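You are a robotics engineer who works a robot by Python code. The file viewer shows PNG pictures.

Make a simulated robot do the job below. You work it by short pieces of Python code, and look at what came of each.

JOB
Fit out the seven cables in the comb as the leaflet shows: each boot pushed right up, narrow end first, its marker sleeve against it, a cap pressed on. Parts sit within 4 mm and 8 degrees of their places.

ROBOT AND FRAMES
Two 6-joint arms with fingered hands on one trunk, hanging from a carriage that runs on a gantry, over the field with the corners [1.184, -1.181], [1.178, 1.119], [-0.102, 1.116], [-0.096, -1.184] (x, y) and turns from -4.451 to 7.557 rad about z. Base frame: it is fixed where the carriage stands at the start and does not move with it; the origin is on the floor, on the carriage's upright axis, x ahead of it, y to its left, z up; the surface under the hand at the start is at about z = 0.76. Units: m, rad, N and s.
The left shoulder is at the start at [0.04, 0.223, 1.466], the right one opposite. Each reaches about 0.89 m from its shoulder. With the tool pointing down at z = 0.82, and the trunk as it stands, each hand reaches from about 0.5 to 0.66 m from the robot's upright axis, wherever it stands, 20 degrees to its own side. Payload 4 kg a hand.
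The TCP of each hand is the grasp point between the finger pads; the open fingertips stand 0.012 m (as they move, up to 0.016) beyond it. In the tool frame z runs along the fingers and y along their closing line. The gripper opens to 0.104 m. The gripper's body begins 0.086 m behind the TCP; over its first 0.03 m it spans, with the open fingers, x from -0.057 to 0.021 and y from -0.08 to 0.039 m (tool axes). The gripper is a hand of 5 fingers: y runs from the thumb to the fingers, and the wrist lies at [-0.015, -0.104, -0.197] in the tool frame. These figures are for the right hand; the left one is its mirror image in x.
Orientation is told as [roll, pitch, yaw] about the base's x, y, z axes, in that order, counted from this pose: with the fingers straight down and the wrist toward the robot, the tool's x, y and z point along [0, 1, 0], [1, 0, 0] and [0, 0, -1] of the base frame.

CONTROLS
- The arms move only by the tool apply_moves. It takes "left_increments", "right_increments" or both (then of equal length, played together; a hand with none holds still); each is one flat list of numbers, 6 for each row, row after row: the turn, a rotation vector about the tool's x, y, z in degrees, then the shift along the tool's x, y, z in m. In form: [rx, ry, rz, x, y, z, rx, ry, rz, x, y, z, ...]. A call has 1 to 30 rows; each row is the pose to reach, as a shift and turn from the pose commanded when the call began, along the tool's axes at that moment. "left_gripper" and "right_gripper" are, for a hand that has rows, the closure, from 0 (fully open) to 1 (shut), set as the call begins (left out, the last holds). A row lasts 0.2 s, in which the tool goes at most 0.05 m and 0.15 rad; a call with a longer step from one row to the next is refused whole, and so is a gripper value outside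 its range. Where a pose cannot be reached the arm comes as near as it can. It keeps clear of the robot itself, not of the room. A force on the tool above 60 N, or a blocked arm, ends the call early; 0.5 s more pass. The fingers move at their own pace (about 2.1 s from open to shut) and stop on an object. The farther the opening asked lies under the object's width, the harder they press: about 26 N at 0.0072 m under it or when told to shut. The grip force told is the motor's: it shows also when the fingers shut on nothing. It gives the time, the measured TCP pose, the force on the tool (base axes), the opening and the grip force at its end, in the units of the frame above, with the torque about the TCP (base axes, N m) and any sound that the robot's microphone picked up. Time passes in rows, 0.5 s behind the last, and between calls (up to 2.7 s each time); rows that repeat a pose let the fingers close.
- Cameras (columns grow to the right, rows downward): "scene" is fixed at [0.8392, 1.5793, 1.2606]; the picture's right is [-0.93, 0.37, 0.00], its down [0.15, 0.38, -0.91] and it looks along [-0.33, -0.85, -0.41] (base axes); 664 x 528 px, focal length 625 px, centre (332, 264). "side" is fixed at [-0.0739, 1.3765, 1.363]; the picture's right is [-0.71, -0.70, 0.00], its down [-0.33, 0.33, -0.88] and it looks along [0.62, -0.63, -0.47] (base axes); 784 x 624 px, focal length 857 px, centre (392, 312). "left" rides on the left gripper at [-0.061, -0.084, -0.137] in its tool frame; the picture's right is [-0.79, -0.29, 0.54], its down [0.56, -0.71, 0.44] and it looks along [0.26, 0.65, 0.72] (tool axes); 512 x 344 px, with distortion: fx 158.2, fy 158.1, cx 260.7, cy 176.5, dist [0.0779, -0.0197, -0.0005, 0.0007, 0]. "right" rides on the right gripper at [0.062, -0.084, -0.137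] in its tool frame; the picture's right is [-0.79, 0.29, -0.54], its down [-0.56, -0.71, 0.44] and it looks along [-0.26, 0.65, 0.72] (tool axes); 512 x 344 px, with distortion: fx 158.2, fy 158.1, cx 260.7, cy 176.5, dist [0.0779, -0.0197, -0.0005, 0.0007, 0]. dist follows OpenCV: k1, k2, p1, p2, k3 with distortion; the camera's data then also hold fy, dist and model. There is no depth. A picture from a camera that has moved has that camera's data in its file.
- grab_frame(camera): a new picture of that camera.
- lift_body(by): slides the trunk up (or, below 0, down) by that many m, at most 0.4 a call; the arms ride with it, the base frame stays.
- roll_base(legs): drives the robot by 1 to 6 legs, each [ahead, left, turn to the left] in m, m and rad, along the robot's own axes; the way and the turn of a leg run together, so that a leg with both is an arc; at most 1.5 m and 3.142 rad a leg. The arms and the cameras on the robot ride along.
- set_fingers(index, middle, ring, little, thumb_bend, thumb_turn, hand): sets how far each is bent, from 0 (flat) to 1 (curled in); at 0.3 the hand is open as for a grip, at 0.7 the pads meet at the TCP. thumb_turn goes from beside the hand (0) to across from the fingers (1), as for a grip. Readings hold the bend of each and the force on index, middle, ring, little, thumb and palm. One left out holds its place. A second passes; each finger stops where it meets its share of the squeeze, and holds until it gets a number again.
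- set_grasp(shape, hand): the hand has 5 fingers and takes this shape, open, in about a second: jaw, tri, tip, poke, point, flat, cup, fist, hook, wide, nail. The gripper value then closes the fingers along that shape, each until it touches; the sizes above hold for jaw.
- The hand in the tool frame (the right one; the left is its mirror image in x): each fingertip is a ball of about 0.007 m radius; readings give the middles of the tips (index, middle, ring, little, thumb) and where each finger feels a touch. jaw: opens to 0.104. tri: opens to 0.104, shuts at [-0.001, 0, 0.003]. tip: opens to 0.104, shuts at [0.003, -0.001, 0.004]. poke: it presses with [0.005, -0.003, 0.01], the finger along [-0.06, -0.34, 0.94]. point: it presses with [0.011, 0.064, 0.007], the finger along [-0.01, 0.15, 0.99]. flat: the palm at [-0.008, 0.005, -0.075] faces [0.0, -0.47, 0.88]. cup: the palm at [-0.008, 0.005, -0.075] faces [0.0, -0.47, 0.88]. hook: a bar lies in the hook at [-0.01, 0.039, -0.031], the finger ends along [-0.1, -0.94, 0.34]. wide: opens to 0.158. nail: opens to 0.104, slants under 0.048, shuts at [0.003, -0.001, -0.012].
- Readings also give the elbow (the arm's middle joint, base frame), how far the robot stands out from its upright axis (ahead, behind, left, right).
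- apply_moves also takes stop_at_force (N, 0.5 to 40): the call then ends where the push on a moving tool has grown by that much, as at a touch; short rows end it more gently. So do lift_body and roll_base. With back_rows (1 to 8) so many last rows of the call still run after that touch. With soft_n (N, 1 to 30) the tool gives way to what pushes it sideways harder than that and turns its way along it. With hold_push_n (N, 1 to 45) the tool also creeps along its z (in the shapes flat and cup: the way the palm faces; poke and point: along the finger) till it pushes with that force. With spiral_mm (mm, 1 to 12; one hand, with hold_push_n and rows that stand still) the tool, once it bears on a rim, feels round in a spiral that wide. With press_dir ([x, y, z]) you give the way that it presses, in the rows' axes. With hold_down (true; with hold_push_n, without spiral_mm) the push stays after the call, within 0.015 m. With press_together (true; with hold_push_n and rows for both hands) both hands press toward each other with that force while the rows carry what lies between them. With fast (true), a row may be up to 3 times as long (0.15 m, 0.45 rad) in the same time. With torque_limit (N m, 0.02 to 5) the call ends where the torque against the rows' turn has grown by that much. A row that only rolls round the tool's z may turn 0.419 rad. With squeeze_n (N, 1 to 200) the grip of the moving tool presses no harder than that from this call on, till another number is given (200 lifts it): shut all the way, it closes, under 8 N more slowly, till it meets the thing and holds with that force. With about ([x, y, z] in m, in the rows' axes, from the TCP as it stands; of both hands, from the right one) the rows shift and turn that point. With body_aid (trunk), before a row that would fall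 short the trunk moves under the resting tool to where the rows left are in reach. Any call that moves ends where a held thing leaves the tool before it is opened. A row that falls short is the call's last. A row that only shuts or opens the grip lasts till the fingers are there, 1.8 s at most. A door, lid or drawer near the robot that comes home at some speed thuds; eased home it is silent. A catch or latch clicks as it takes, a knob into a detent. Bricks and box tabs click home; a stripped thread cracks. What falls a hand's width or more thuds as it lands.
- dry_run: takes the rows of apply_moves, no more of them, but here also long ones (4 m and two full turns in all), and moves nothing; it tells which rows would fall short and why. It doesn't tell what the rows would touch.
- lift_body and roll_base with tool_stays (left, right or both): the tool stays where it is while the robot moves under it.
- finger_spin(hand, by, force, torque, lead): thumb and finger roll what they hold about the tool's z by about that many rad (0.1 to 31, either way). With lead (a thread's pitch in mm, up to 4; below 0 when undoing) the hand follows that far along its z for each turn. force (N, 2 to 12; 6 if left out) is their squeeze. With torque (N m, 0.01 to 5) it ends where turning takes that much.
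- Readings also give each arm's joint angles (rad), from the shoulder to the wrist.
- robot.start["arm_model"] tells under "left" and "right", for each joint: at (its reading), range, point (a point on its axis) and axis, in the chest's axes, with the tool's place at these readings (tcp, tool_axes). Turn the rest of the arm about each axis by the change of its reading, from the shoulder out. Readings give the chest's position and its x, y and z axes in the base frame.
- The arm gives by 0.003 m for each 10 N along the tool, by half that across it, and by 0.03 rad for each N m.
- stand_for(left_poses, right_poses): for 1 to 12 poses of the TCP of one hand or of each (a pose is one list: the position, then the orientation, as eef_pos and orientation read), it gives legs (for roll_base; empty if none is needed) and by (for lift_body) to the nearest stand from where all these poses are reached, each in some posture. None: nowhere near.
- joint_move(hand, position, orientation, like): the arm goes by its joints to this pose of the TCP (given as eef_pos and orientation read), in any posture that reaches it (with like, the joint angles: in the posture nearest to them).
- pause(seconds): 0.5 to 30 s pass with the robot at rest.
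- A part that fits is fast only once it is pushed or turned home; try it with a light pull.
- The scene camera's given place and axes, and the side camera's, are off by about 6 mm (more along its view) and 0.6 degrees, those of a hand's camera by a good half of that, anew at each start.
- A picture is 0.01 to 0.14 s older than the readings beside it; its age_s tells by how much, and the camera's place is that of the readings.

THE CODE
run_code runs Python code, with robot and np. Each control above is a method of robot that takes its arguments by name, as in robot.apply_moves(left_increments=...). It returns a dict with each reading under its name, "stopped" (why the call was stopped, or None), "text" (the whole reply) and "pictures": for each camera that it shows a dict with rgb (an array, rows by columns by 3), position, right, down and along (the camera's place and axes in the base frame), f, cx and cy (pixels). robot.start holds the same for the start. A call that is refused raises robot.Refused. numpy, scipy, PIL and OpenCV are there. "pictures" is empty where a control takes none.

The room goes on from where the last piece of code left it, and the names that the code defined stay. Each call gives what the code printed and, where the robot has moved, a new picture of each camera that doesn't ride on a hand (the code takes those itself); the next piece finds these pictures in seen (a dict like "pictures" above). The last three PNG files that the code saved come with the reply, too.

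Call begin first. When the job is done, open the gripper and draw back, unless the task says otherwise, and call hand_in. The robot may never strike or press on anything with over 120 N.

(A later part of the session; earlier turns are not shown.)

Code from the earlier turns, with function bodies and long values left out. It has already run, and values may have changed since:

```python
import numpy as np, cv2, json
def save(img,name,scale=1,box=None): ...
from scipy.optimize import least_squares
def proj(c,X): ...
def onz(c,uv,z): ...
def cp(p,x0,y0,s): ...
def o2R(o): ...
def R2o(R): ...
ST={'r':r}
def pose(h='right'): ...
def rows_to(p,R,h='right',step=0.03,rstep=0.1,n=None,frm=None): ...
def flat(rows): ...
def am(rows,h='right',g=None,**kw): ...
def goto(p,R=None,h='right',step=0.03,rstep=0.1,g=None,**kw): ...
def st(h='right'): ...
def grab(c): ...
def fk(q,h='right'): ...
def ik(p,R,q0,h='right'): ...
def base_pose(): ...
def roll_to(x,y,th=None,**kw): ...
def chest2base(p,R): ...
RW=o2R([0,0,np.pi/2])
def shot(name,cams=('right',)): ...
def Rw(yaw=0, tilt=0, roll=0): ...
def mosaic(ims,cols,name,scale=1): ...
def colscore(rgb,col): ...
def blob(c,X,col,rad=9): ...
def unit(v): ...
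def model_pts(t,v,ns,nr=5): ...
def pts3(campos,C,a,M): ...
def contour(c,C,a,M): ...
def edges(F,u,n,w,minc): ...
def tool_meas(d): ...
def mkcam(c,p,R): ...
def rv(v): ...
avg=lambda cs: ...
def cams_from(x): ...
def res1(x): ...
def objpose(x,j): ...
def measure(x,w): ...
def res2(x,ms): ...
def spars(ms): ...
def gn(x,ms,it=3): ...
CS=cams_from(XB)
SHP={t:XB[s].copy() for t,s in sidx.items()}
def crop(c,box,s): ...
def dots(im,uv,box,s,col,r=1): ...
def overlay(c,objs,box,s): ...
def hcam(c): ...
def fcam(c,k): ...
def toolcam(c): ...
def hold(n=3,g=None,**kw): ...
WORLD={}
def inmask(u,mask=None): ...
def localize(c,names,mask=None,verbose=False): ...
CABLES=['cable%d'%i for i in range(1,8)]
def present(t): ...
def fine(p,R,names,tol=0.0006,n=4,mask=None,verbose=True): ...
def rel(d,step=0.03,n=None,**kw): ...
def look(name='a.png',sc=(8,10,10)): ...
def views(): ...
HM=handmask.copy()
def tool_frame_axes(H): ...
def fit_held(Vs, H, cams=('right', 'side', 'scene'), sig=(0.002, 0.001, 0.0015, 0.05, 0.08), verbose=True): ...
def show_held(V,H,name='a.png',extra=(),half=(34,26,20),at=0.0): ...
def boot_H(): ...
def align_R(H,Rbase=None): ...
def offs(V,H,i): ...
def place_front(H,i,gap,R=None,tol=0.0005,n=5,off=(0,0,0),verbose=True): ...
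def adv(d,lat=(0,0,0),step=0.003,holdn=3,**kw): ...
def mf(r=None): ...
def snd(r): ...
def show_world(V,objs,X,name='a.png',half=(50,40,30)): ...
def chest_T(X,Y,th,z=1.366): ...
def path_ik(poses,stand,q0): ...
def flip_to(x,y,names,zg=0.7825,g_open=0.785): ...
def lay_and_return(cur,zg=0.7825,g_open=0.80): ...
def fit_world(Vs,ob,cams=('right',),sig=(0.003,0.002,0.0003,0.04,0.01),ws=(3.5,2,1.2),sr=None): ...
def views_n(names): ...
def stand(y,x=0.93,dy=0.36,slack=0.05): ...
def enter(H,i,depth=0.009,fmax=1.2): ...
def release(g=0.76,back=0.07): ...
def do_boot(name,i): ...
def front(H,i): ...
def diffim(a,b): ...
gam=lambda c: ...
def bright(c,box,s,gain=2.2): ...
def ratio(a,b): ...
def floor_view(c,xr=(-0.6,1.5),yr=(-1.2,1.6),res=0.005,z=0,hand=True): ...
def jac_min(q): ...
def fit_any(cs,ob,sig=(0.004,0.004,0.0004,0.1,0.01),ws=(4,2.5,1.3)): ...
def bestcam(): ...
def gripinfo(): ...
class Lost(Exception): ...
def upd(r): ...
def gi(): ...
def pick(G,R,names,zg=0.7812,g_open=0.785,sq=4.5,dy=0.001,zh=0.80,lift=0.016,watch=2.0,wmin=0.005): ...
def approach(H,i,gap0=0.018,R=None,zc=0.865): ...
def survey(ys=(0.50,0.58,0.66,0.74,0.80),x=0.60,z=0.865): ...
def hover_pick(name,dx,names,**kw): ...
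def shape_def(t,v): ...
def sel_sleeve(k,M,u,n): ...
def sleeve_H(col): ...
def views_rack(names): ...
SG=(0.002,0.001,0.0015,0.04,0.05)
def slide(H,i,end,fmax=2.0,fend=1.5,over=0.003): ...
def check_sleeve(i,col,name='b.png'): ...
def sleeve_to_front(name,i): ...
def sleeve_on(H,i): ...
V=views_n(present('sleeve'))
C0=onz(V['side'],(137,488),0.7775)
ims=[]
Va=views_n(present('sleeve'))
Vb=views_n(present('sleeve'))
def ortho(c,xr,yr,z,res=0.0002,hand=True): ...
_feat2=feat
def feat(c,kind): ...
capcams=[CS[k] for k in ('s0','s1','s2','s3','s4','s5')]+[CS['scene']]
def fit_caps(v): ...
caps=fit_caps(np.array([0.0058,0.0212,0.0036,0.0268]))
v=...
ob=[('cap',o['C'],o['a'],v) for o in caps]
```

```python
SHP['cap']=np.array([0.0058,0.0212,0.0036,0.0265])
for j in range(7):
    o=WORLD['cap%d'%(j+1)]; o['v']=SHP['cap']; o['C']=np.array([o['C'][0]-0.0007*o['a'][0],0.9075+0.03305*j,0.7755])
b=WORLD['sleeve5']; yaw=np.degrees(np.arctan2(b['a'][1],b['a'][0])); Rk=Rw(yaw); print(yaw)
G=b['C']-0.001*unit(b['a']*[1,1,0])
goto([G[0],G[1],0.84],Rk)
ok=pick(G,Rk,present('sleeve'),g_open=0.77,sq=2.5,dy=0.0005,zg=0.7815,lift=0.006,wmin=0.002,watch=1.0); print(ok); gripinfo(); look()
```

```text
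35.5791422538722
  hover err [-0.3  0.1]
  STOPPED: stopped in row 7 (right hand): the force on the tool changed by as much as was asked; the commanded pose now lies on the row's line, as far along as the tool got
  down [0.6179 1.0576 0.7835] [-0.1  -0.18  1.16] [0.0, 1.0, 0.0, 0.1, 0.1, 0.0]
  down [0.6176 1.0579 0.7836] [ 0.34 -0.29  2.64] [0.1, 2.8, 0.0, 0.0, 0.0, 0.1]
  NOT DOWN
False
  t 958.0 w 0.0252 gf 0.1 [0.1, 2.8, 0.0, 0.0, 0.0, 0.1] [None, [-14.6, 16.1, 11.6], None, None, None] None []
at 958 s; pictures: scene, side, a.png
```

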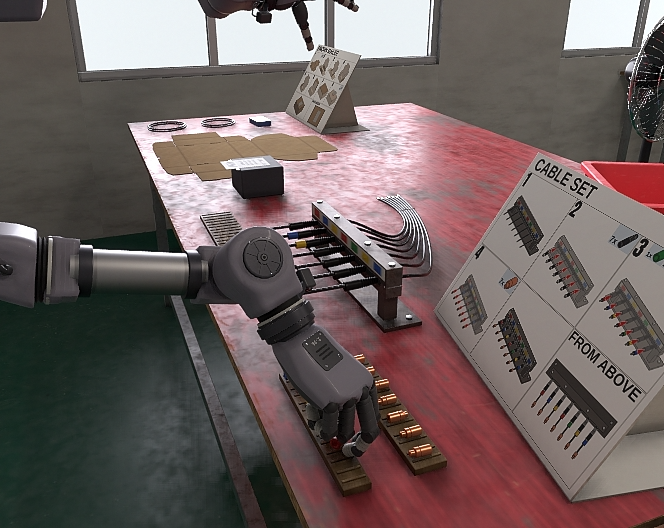

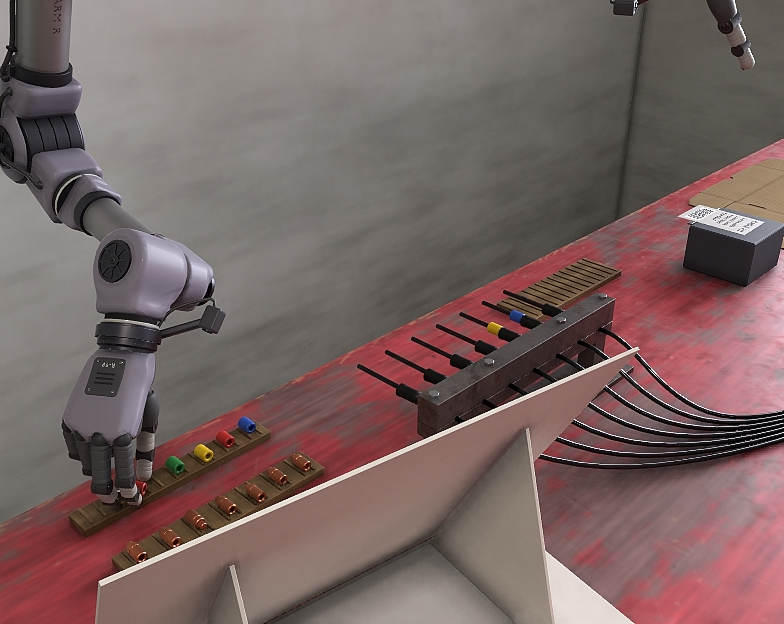

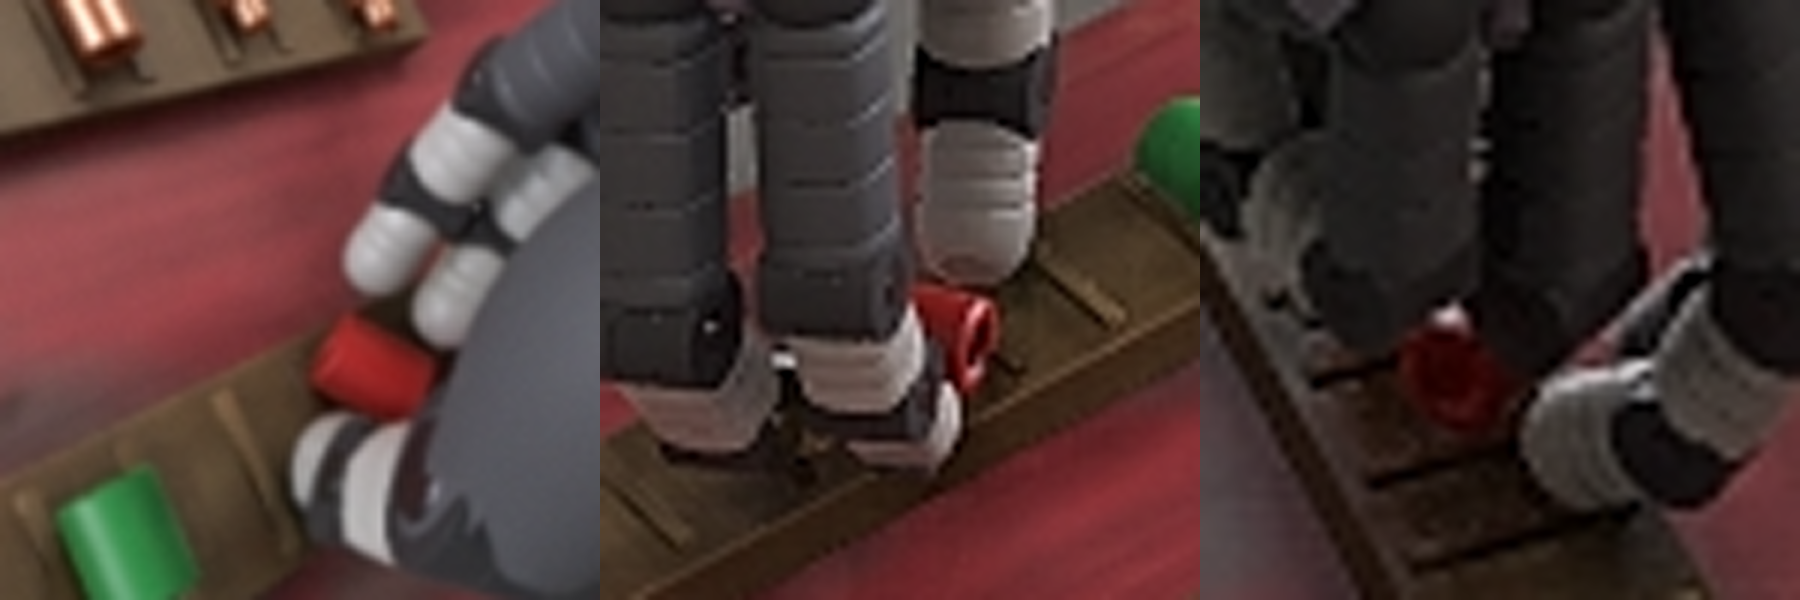

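```python
rel([0,0,0.0004]); hold(1,g=1.0,squeeze_n=2.0); hold(8); gripinfo(); print(mf())
rel([0,0,0.004],step=0.002); gripinfo()
upd(robot.pause(seconds=2)); gripinfo()
V0=views_rack(present('sleeve')); H0=fit_held([V0],sleeve_H('r2'),cams=('right',),sig=(0.002,0.0007,0.002,0.04,0.1)); show_held(V0,H0,'a.png',half=(18,18,18),at=0.009)
```

```text
t 961.4 w 0.0108 gf 2.0 [0.4, 2.3, 0.0, 0.0, 2.0, 0.0] [[3.0, 8.7, 8.2], [-5.6, 8.1, 11.8], None, None, [-4.7, -16.7, 10.9]] None []
[0.01 0.36 0.33]
  t 962.3 w 0.0113 gf 1.6 [0.4, 1.1, 0.1, 0.0, 1.4, 0.1] [[1.7, 6.0, 4.3], [-7.9, 3.6, 4.8], None, None, [-2.1, -8.6, 3.6]] None []
  t 964.3 w 0.0114 gf 1.7 [0.5, 1.1, 0.0, 0.1, 1.3, 0.0] [[2.1, 5.9, 3.8], [-8.8, 3.9, 3.9], None, None, [-2.4, -8.6, 4.2]] None []
  held C [ 8.3994 -1.5073  7.5236] a [-1.      0.     -0.0001] grip [-0.499  -1.5069  7.5226] n [('right', 4)] med 0.56 sd [ 2.      0.6138  1.0934 39.4002 96.48  ]
at 964 s; pictures: scene, side, a.png
```

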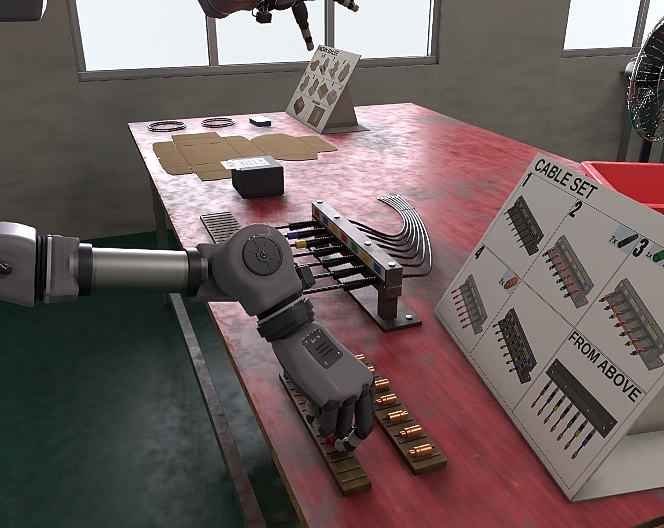

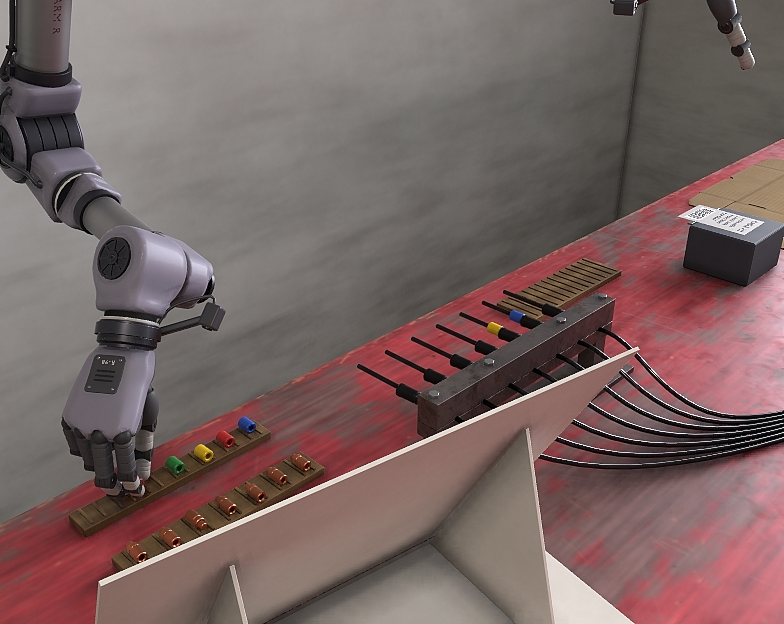

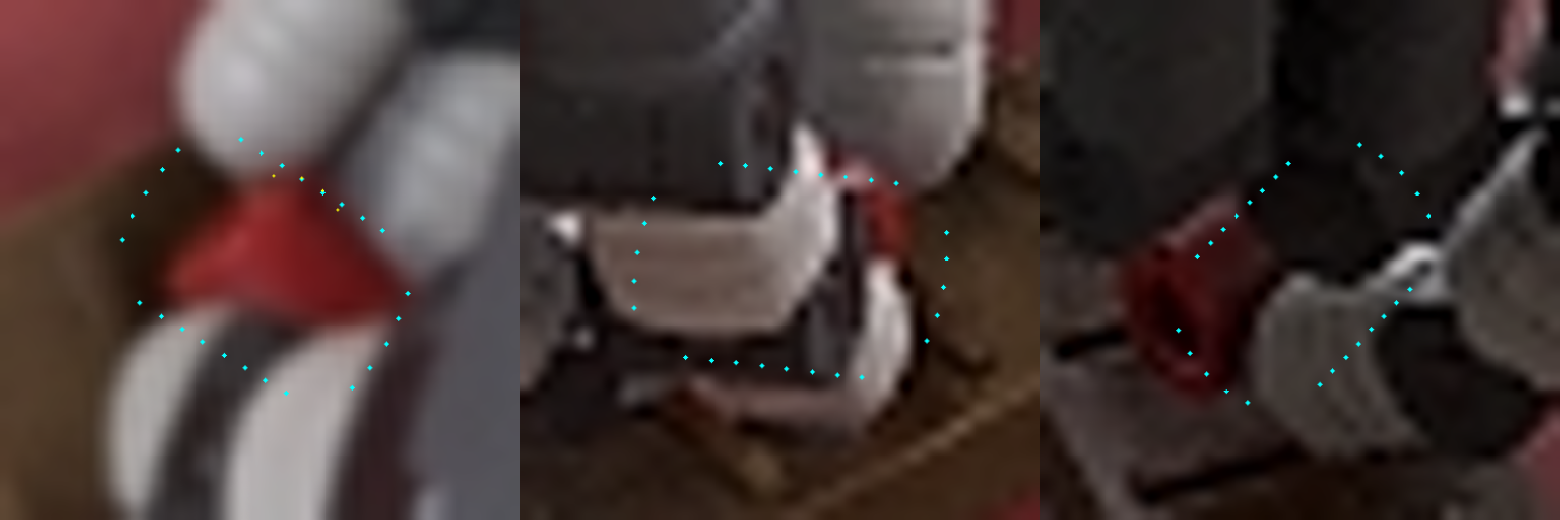

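```python
import inspect
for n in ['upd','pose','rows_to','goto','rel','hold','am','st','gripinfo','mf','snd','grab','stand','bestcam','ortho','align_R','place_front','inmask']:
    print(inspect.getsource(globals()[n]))
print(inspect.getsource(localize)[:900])
look('a.png'); save(grab('right'),'b.png',2)
gripinfo(); st()
```

```text
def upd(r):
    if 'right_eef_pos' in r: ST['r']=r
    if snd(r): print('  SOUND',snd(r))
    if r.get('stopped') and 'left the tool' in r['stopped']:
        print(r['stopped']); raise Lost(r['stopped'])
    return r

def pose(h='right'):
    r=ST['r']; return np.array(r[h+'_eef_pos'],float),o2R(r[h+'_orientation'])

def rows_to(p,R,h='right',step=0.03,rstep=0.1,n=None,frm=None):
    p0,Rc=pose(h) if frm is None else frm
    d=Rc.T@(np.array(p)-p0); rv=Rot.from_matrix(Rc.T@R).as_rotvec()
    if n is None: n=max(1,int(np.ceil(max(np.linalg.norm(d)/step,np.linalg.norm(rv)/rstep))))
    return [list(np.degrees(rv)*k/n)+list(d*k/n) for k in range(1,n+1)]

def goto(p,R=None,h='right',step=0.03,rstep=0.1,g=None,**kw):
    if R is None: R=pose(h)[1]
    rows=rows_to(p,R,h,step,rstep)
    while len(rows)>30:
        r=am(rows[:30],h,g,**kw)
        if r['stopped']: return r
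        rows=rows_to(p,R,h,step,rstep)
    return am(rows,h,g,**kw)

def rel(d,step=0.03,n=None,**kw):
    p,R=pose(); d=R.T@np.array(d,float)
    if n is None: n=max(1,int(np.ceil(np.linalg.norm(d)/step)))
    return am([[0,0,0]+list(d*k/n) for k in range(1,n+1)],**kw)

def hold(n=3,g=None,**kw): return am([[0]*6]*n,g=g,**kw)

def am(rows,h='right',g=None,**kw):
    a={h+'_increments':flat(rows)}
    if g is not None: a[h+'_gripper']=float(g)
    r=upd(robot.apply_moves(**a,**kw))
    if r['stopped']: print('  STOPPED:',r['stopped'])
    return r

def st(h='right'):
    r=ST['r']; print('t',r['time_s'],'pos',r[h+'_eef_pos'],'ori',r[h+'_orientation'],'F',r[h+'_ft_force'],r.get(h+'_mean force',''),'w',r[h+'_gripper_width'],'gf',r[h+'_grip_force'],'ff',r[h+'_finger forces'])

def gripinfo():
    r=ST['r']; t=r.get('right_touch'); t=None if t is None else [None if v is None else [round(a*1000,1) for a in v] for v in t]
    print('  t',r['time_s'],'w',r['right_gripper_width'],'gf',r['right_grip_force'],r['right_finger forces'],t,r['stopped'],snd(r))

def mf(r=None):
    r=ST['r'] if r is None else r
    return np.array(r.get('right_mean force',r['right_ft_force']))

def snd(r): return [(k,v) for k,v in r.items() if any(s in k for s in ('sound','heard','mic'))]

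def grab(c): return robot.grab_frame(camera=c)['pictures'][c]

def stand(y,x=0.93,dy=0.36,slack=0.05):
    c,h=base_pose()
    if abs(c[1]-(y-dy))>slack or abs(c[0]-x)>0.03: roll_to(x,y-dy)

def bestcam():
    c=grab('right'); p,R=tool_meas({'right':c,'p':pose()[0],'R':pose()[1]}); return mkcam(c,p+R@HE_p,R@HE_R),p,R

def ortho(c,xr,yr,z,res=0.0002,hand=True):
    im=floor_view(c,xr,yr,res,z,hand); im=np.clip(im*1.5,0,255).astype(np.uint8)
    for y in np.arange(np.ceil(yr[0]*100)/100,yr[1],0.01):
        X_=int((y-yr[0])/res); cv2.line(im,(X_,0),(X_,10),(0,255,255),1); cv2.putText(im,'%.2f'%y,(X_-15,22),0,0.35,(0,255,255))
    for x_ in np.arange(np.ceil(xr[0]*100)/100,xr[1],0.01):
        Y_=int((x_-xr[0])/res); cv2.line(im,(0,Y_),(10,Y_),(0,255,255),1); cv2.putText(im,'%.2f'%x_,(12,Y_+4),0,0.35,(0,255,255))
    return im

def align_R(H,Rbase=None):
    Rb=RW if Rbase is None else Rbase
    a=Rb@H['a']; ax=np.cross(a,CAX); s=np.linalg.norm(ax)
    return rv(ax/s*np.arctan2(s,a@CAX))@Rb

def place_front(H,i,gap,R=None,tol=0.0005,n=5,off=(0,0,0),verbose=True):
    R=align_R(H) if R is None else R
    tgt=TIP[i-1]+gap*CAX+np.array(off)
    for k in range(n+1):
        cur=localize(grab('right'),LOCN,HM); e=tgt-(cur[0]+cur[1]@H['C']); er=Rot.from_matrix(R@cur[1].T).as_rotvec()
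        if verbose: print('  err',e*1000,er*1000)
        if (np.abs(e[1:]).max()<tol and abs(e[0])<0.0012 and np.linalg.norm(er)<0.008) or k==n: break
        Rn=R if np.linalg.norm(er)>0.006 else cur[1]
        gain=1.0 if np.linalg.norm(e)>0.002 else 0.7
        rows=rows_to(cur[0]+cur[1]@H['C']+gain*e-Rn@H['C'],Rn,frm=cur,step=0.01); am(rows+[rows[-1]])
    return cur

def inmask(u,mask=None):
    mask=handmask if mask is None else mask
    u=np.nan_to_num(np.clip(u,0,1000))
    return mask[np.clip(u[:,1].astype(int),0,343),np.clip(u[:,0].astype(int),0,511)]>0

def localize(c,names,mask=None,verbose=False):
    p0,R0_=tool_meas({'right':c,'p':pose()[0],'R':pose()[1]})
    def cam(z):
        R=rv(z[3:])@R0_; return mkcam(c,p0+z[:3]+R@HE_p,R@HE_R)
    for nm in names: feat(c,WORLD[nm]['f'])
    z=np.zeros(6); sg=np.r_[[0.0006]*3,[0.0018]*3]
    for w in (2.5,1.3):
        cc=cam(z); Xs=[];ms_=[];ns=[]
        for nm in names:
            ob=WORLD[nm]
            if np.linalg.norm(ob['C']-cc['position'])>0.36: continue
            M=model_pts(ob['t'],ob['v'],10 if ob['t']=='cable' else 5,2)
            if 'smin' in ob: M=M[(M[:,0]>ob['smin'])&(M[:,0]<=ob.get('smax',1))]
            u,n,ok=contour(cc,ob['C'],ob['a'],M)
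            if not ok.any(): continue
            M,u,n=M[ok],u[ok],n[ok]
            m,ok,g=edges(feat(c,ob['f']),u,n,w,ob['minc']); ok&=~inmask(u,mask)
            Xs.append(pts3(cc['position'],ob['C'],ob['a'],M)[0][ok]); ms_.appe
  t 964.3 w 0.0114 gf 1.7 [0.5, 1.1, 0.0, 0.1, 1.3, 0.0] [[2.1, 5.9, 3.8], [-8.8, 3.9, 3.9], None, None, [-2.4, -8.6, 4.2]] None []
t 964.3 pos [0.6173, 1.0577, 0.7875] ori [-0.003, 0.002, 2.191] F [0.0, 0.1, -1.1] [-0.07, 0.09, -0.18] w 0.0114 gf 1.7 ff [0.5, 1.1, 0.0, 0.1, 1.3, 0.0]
at 964 s; pictures: a.png, b.png
```

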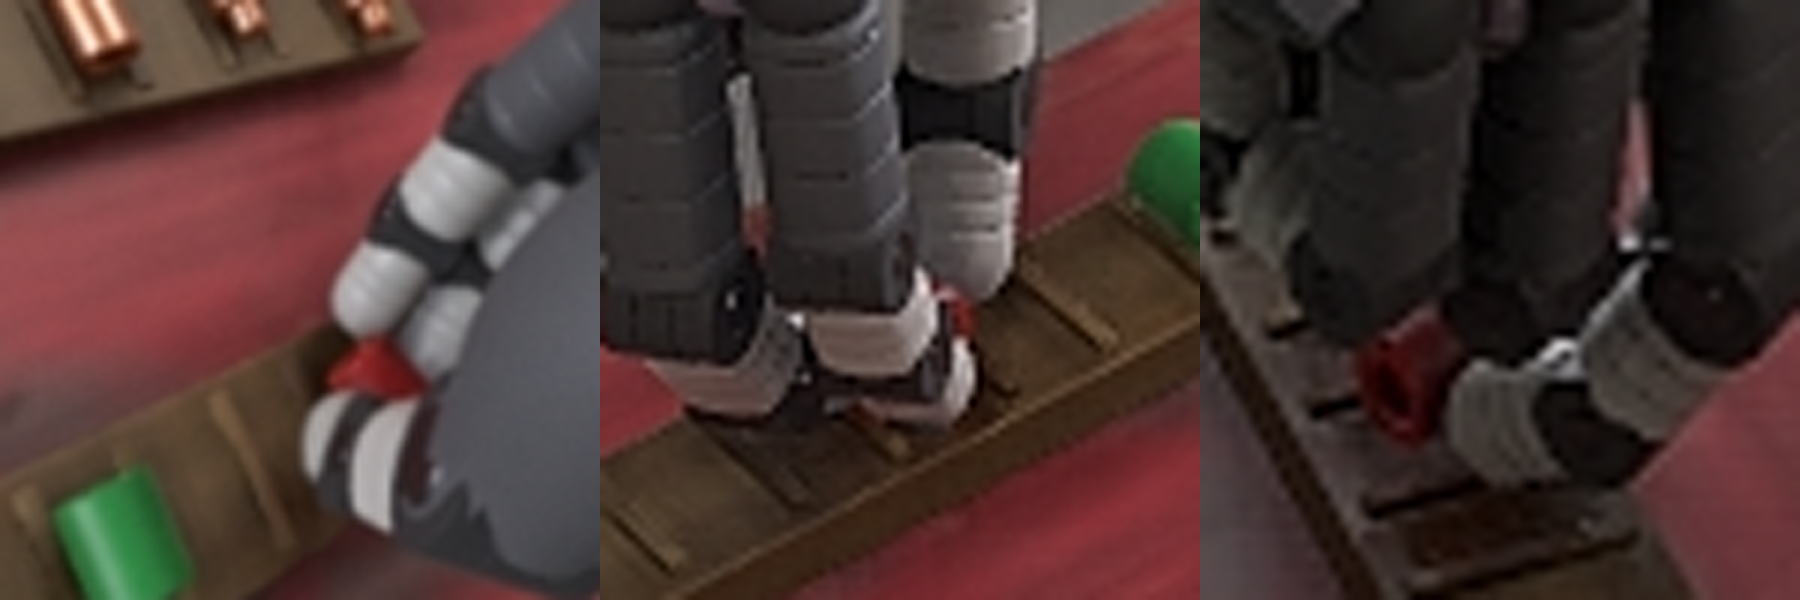

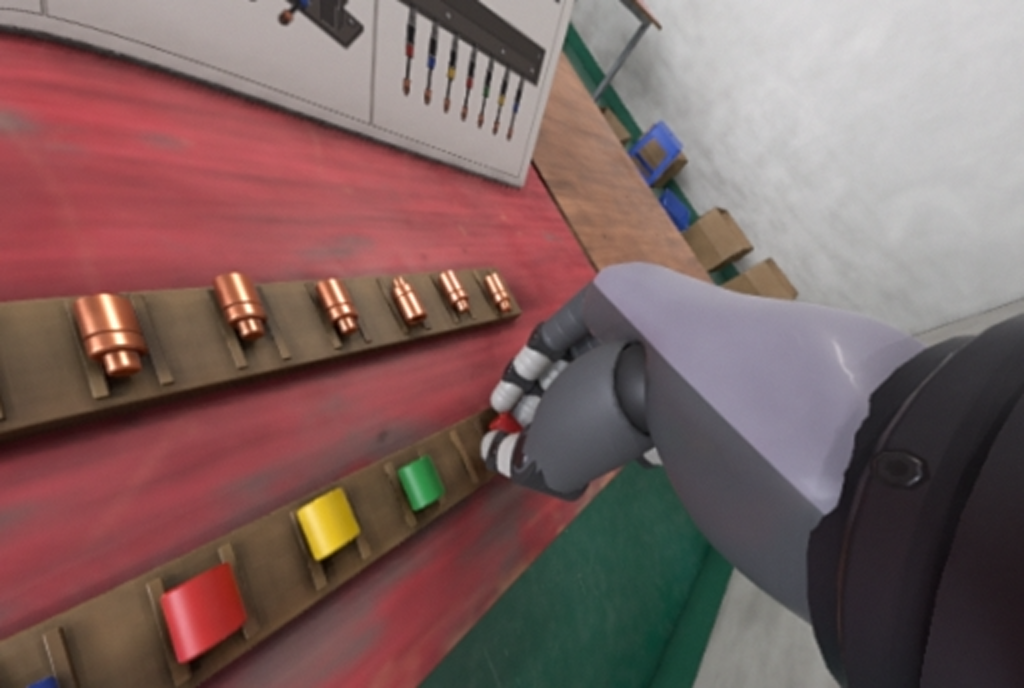

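```python
r=ST['r']
print({k:v for k,v in r.items() if k.startswith('right') })
NS_=['sleeve1','sleeve2','sleeve3','sleeve4']+CABLES
V0=views_rack(NS_)
Hs=sleeve_H('r2'); Hs['C']=np.array([0.0034,-0.001,0.004]); Hs['a']=unit([-1,-0.1,0])
H0=fit_held([V0],Hs,cams=('right','side','scene'),sig=(0.003,0.002,0.002,0.15,0.15)); show_held(V0,H0,'a.png',half=(18,18,18),at=0.009)
print(V0['p'])
```

```text
{'right_eef_pos': [0.6173, 1.0577, 0.7875], 'right_orientation': [-0.003, 0.002, 2.191], 'right_ft_force': [0.0, 0.1, -1.1], 'right_mean force': [-0.07, 0.09, -0.18], 'right_moment': [-0.03, 0.04, 0.01], 'right_gripper_width': 0.0114, 'right_grip_force': 1.7, 'right_shape': 'tri', 'right_bend': [0.69, 0.69, 0.97, 0.98, 0.63, 1.0], 'right_finger forces': [0.5, 1.1, 0.0, 0.1, 1.3, 0.0], 'right_fingertips': [[0.0053, 0.0095, 0.0037], [-0.0098, 0.0095, 0.0036], [-0.0261, -0.0066, -0.0598], [-0.0419, -0.0094, -0.0655], [0.0002, -0.0149, 0.0014]], 'right_touch': [[0.0021, 0.0059, 0.0038], [-0.0088, 0.0039, 0.0039], None, None, [-0.0024, -0.0086, 0.0042]], 'right_joint angles': [-0.396, 0.105, 0.0, 1.763, -0.51, -1.058, 1.196], 'right_elbow': [0.9945, 0.9343, 1.0394]}
  held C [ 4.0124 -1.8659  5.4023] a [-0.9648 -0.2597  0.0415] grip [-4.5727 -4.1772  5.7716] n [('right', 9), ('side', 2)] med 0.19 sd [ 0.4774  0.3292  0.5203 73.67   86.5249]
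[0.6179 1.0573 0.7866]
at 964 s; pictures: a.png
```

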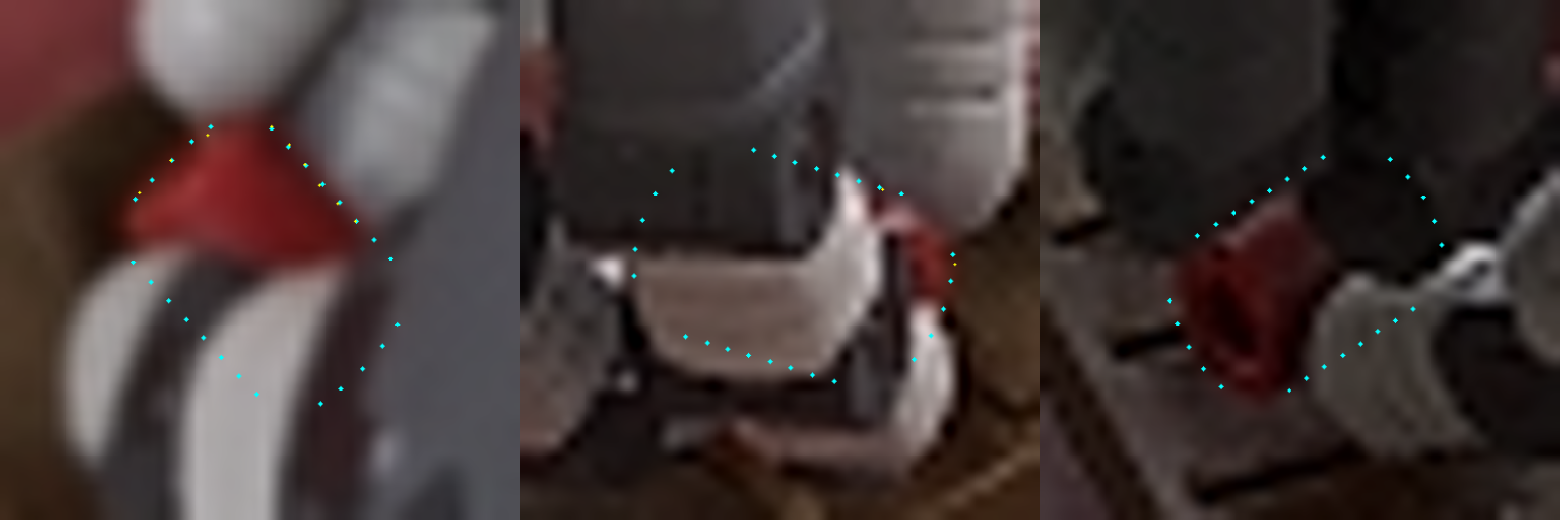

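```python
Rl=Rw(17); cen=np.array([-0.0046,-0.0038,0.0056])
T=np.array([0.623,1.0734,0])-Rl@cen; T[2]=0.789
goto(T,Rl,step=0.004,rstep=0.05); hold(2); gripinfo()
cur=fine(T,Rl,NS_,tol=0.0007,n=2,mask=HM)
r=rel([0,0,0.7822-cur[0][2]],step=0.002,stop_at_force=2.5); r=hold(3); gripinfo(); print(localize(grab('right'),NS_,HM)[0],mf())
r=hold(6,g=0.80); print(r['right_fingertips'],r['right_finger forces'])
rel([0,0,0.02],step=0.004); goto([0.623,1.0734,0.825],RW,step=0.01); hold(3)
print(ST['r']['right_fingertips'])
V=views_n(NS_)
ob=dict(WORLD['sleeve5']); ob.pop('gone'); ob['C']=np.array([0.623,1.0734,0.7765]); ob['a']=np.array([1.,0,0]); ob['f']='r2'
print(shape_def('sleeve',ob['v']))
ob=fit_world([V],ob,cams=('right','side'))
show_world(V,[('sleeve',ob['C'],ob['a'],ob['v'])],ob['C'],'a.png',half=(30,24,20))
```

```text
t 966.4 w 0.0114 gf 2.5 [0.4, 1.1, 0.0, 0.0, 1.4, 0.1] [[2.1, 6.5, 3.3], [-8.7, 3.3, 4.7], None, None, [-2.1, -8.8, 4.1]] None []
  err [0.115  0.2099 0.735 ] [-7.3742 -5.6961 -5.1399]
  err [ 0.0626  0.3338 -0.491 ] [ 3.4031 -0.8807  4.0489]
  t 968.7 w 0.012 gf 1.8 [0.9, 1.2, 0.1, 0.0, 1.6, 0.1] [[4.0, 8.3, 7.6], [-7.5, 3.4, 4.7], None, None, [-2.0, -9.5, 3.2]] None []
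[0.6174 1.0754 0.7823] [ 0.28 -0.15  1.11]
[[0.0072, 0.0154, 0.0029], [-0.0098, 0.013, 0.004], [-0.0261, -0.0066, -0.0598], [-0.0419, -0.0094, -0.0655], [-0.0001, -0.0198, 0.0034]] [0.1, 0.0, 0.0, 0.0, 0.1, 0.0]
[[0.007, 0.0167, 0.0042], [-0.0103, 0.0176, 0.0045], [-0.0266, -0.0063, -0.0549], [-0.0416, -0.0101, -0.0617], [0.0001, -0.0196, 0.003]]
([(np.float64(-0.007398447122296543), np.float64(0.006928506943204099), np.float64(0.007398447122296543), np.float64(0.006928506943204099))], [(np.float64(-0.008898447122296543), np.float64(0.006628506943204099), -1), (np.float64(0.008898447122296543), np.float64(0.006628506943204099), 1)])
  fit [0.6233 1.0725 0.7765] [ 1.     -0.0032  0.0002] n 25 med 0.3
at 974 s; pictures: scene, side, a.png
```

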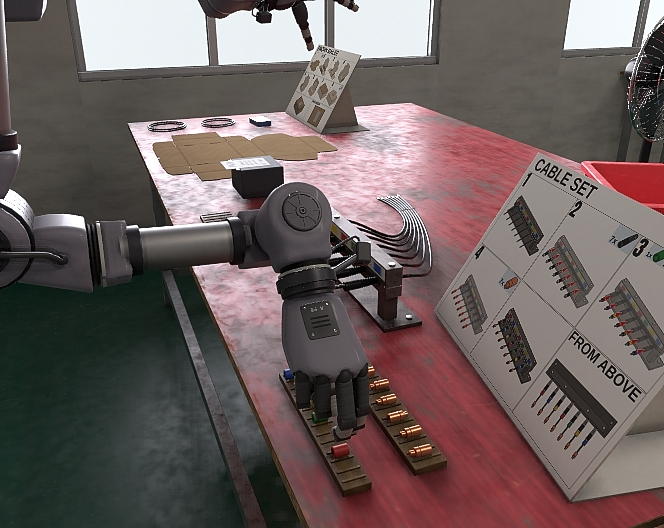

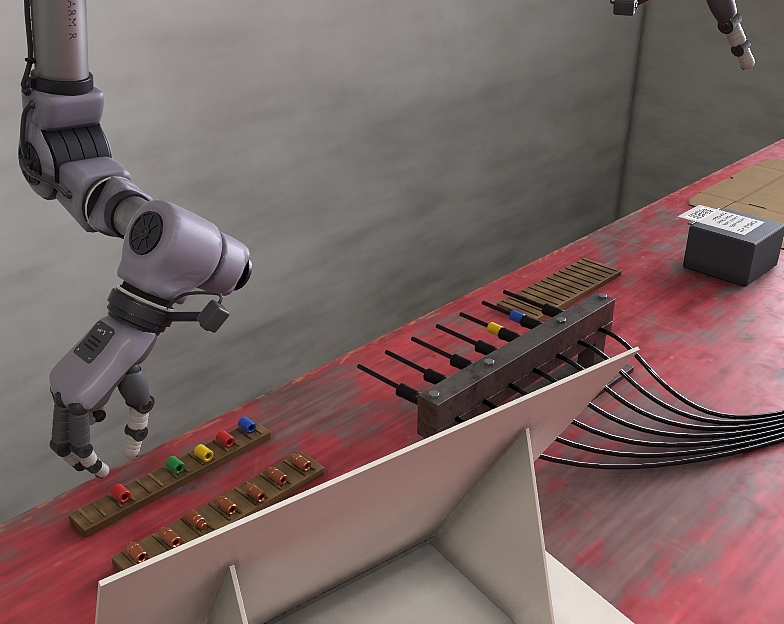

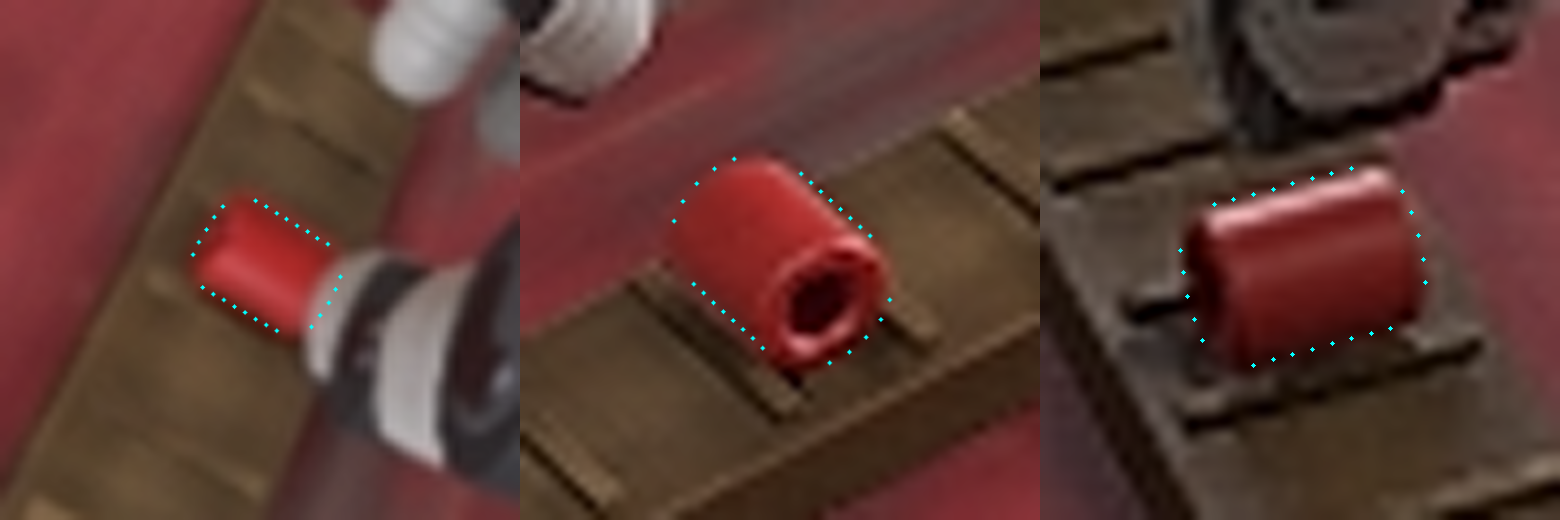

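```python
WORLD['sleeve5']=ob
def tips():
    r=ST['r']; t=np.array(r['right_fingertips'])[[0,1,4]]*1000; return t.round(1).tolist()
def pick2(G,R,names,g_open=0.815,sq=3.0,dy=0.0012,zh=0.80,zg=0.7822,push=2.0,watch=1.5):
    side=R@np.array([0,1,0.]); side[2]=0; side=unit(side)
    # tool point (0,0,0.004) over G
    T=np.array([G[0],G[1],0])+dy*side-(R@np.array([0,0,0.004]))*[1,1,0]
    if np.linalg.norm(pose()[0][:2]-T[:2])>0.01: goto([T[0],T[1],max(pose()[0][2],0.83)],R,g=g_open)
    goto([T[0],T[1],zh],R,step=0.015,g=g_open); hold(4)
    cur=fine([T[0],T[1],zh],R,names,tol=0.0007,n=3,verbose=False)
    d=np.array([T[0],T[1],zg])-cur[0]; print('  hover err',(d[:2]*1000).round(1),tips())
    r=rel([0.5*d[0],0.5*d[1],d[2]],step=0.003,stop_at_force=3.0); r=hold(3)
    cur=localize(grab('right'),names); print('  down',cur[0],mf(),r['right_finger forces'],tips())
    if cur[0][2]>zg+0.002 or max(r['right_finger forces'])>3: print('  NOT DOWN'); return False
    if push:
        r=hold(4,hold_push_n=push); cur=localize(grab('right'),names); print('  pressed',cur[0],mf(),r['right_finger forces'],tips())
        r=hold(8,g=1.0,squeeze_n=sq,hold_push_n=push)
    else:
        hold(1,g=1.0,squeeze_n=sq); r=hold(6)
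    gripinfo(); print('  shut',localize(grab('right'),names)[0],mf(),tips())
    r=rel([0,0,0.006],step=0.002); gripinfo(); print('  ',tips())
    if watch: r=upd(robot.pause(seconds=watch)); gripinfo(); print('  ',tips())
    return r['right_gripper_width']>0.002 and r['right_finger forces'][4]>0.8
RP=Rw(0,0,3)
ok=pick2(ob['C']+[-0.0012,0,0],RP,NS_+['sleeve5'])
print(ok)
V0=views_rack(NS_); H0=fit_held([V0],sleeve_H('r2'),cams=('right','side'),sig=SG); show_held(V0,H0,'a.png',half=(18,18,18),at=0.009)
```

```text
hover err [-0.5 -0.3] [[6.6, 16.3, 4.2], [-10.2, 16.8, 4.1], [-0.1, -16.9, 2.8]]
  STOPPED: stopped in row 7 (right hand): the force on the tool changed by as much as was asked; the commanded pose now lies on the row's line, as far along as the tool got
  down [0.6216 1.0743 0.7834] [-0.11 -0.05  0.94] [0.1, 0.0, 0.0, 0.0, 2.0, 0.1] [[6.6, 16.3, 4.2], [-10.2, 16.8, 4.1], [-0.1, -16.9, 2.8]]
  pressed [0.6217 1.0743 0.7831] [-0.22  0.73  1.47] [0.0, 0.1, 0.0, 0.0, 1.2, 0.0] [[6.6, 16.3, 4.2], [-10.2, 16.8, 4.1], [0.6, -17.2, 3.4]]
  t 982.5 w 0.0098 gf 3.3 [1.6, 1.4, 0.1, 0.0, 4.5, 0.1] [[6.0, 6.2, 5.0], [-10.1, 6.4, 5.3], None, None, [1.1, -10.9, 7.5]] None []
  shut [0.6214 1.074  0.783 ] [-0.11 -0.3   1.71] [[5.7, 10.6, 3.6], [-10.2, 12.1, 3.7], [-0.7, -14.4, 3.3]]
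  t 983.4 w 0.0098 gf 3.4 [1.5, 1.3, 0.1, 0.0, 2.8, 0.0] [[6.6, 5.1, 5.0], [-10.3, 6.0, 4.4], None, None, [0.2, -8.0, 4.4]] None []
   [[5.7, 10.6, 3.6], [-10.2, 12.1, 3.7], [-0.7, -14.4, 3.3]]
  t 984.9 w 0.0098 gf 2.7 [1.5, 1.4, 0.1, 0.1, 2.8, 0.1] [[6.6, 5.4, 5.2], [-9.2, 6.3, 5.0], None, None, [-0.3, -8.4, 4.0]] None []
   [[5.7, 10.6, 3.6], [-10.2, 12.1, 3.7], [-0.7, -14.4, 3.3]]
True
  held C [ 6.6994 -1.1853  7.5065] a [-1.      0.0053  0.0082] grip [-2.1987 -1.1384  7.5792] n [('right', 10), ('side', 12)] med 0.23 sd [ 0.3118  0.1728  0.2671 29.9053 38.7708]
at 985 s; pictures: scene, side, a.png
```

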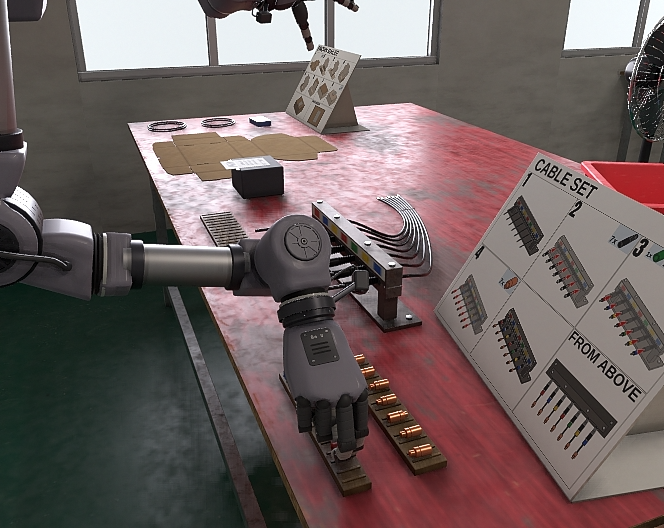

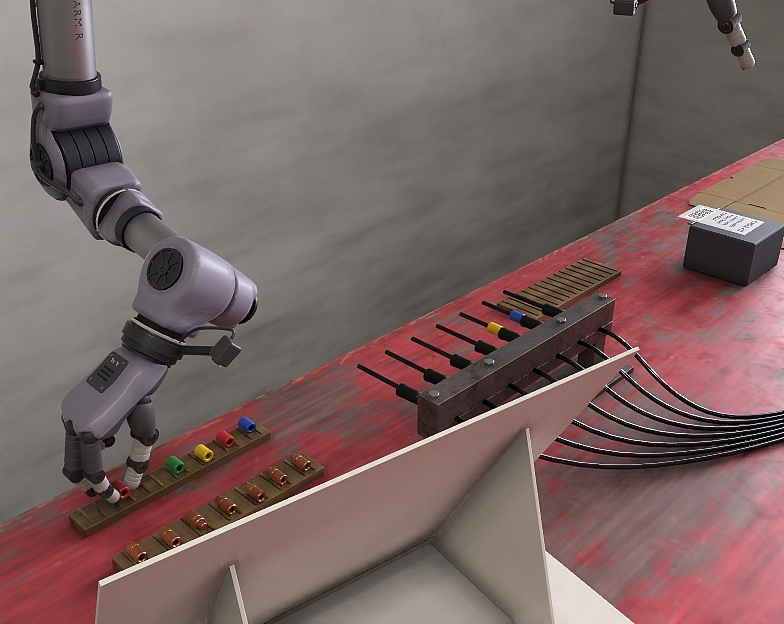

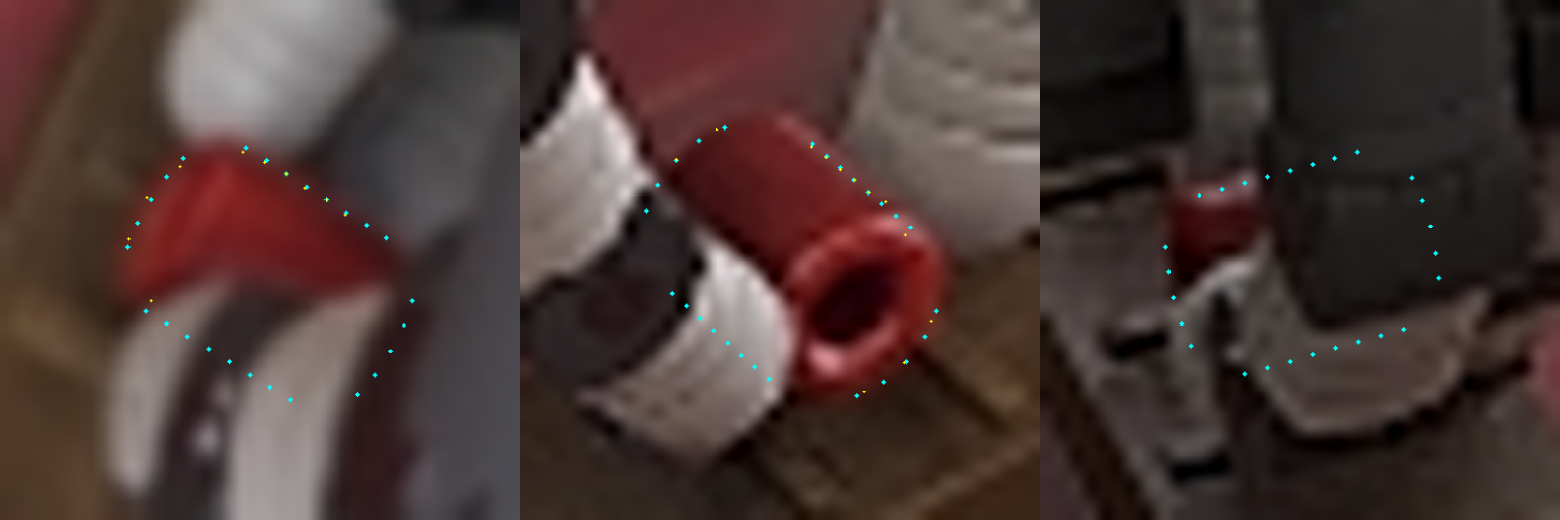

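```python
def deepen(cen,x,names,rad=0.0069,roll=-15,y=1.121,sq=1.5,depth=0.0035,zc=0.7765):
    hold(1,g=1.0,squeeze_n=sq)
    R=Rw(0,0,roll); P=np.array([x,y,zc+0.0055]); T=P-R@cen
    goto(T,R,step=0.008,rstep=0.05); hold(2); gripinfo()
    cur=fine(T,R,names,tol=0.0007,n=2,mask=HM,verbose=False); print('  part at',cur[0]+cur[1]@cen)
    d=np.array([x,y,zc])-(cur[0]+cur[1]@cen)
    rel([0,0.5*d[1],d[2]],step=0.002,stop_at_force=3); hold(2)
    cur=localize(grab('right'),names,HM); print('  touch',cur[0]+cur[1]@cen,mf(),tips()); gripinfo()
    return cur
cen=np.array([-0.002,-0.0011,0.007])
Rd=Rw(0,0,-15); Td=np.array([0.623,1.121,0.782])-Rd@cen
print(robot.dry_run(right_increments=flat(rows_to(Td,Rd,step=0.008,rstep=0.05)))['text'][:400])
cur=deepen(cen,0.623,NS_)
look('a.png')
```

```text
every row is in reach
right fingertips at the last pose, as now bent (base frame): [[0.616, 1.133, 0.783], [0.632, 1.134, 0.782], [0.648, 1.134, 0.849], [0.664, 1.132, 0.855], [0.622, 1.109, 0.79]]
  t 987.6 w 0.0111 gf 1.1 [0.8, 0.8, 0.1, 0.1, 1.7, 0.0] [[7.3, 5.2, 3.8], [-10.6, 6.2, 4.7], None, None, [-0.6, -8.2, 4.2]] None []
  localize: too few edges
  localize: too few edges
  localize: too few edges
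  part at [0.6226 1.1201 0.7813]
  localize: too few edges
  touch [0.6219 1.1211 0.777 ] [-0.44  0.04 -0.02] [[7.3, 11.4, 2.6], [-10.2, 12.1, 3.7], [-0.7, -14.4, 3.3]]
  t 990.2 w 0.0111 gf 1.6 [0.9, 0.9, 0.0, 0.0, 1.8, 0.1] [[6.6, 5.4, 4.1], [-10.3, 5.9, 4.6], None, None, [0.8, -8.1, 3.7]] None []
at 990 s; pictures: scene, side, a.png
```

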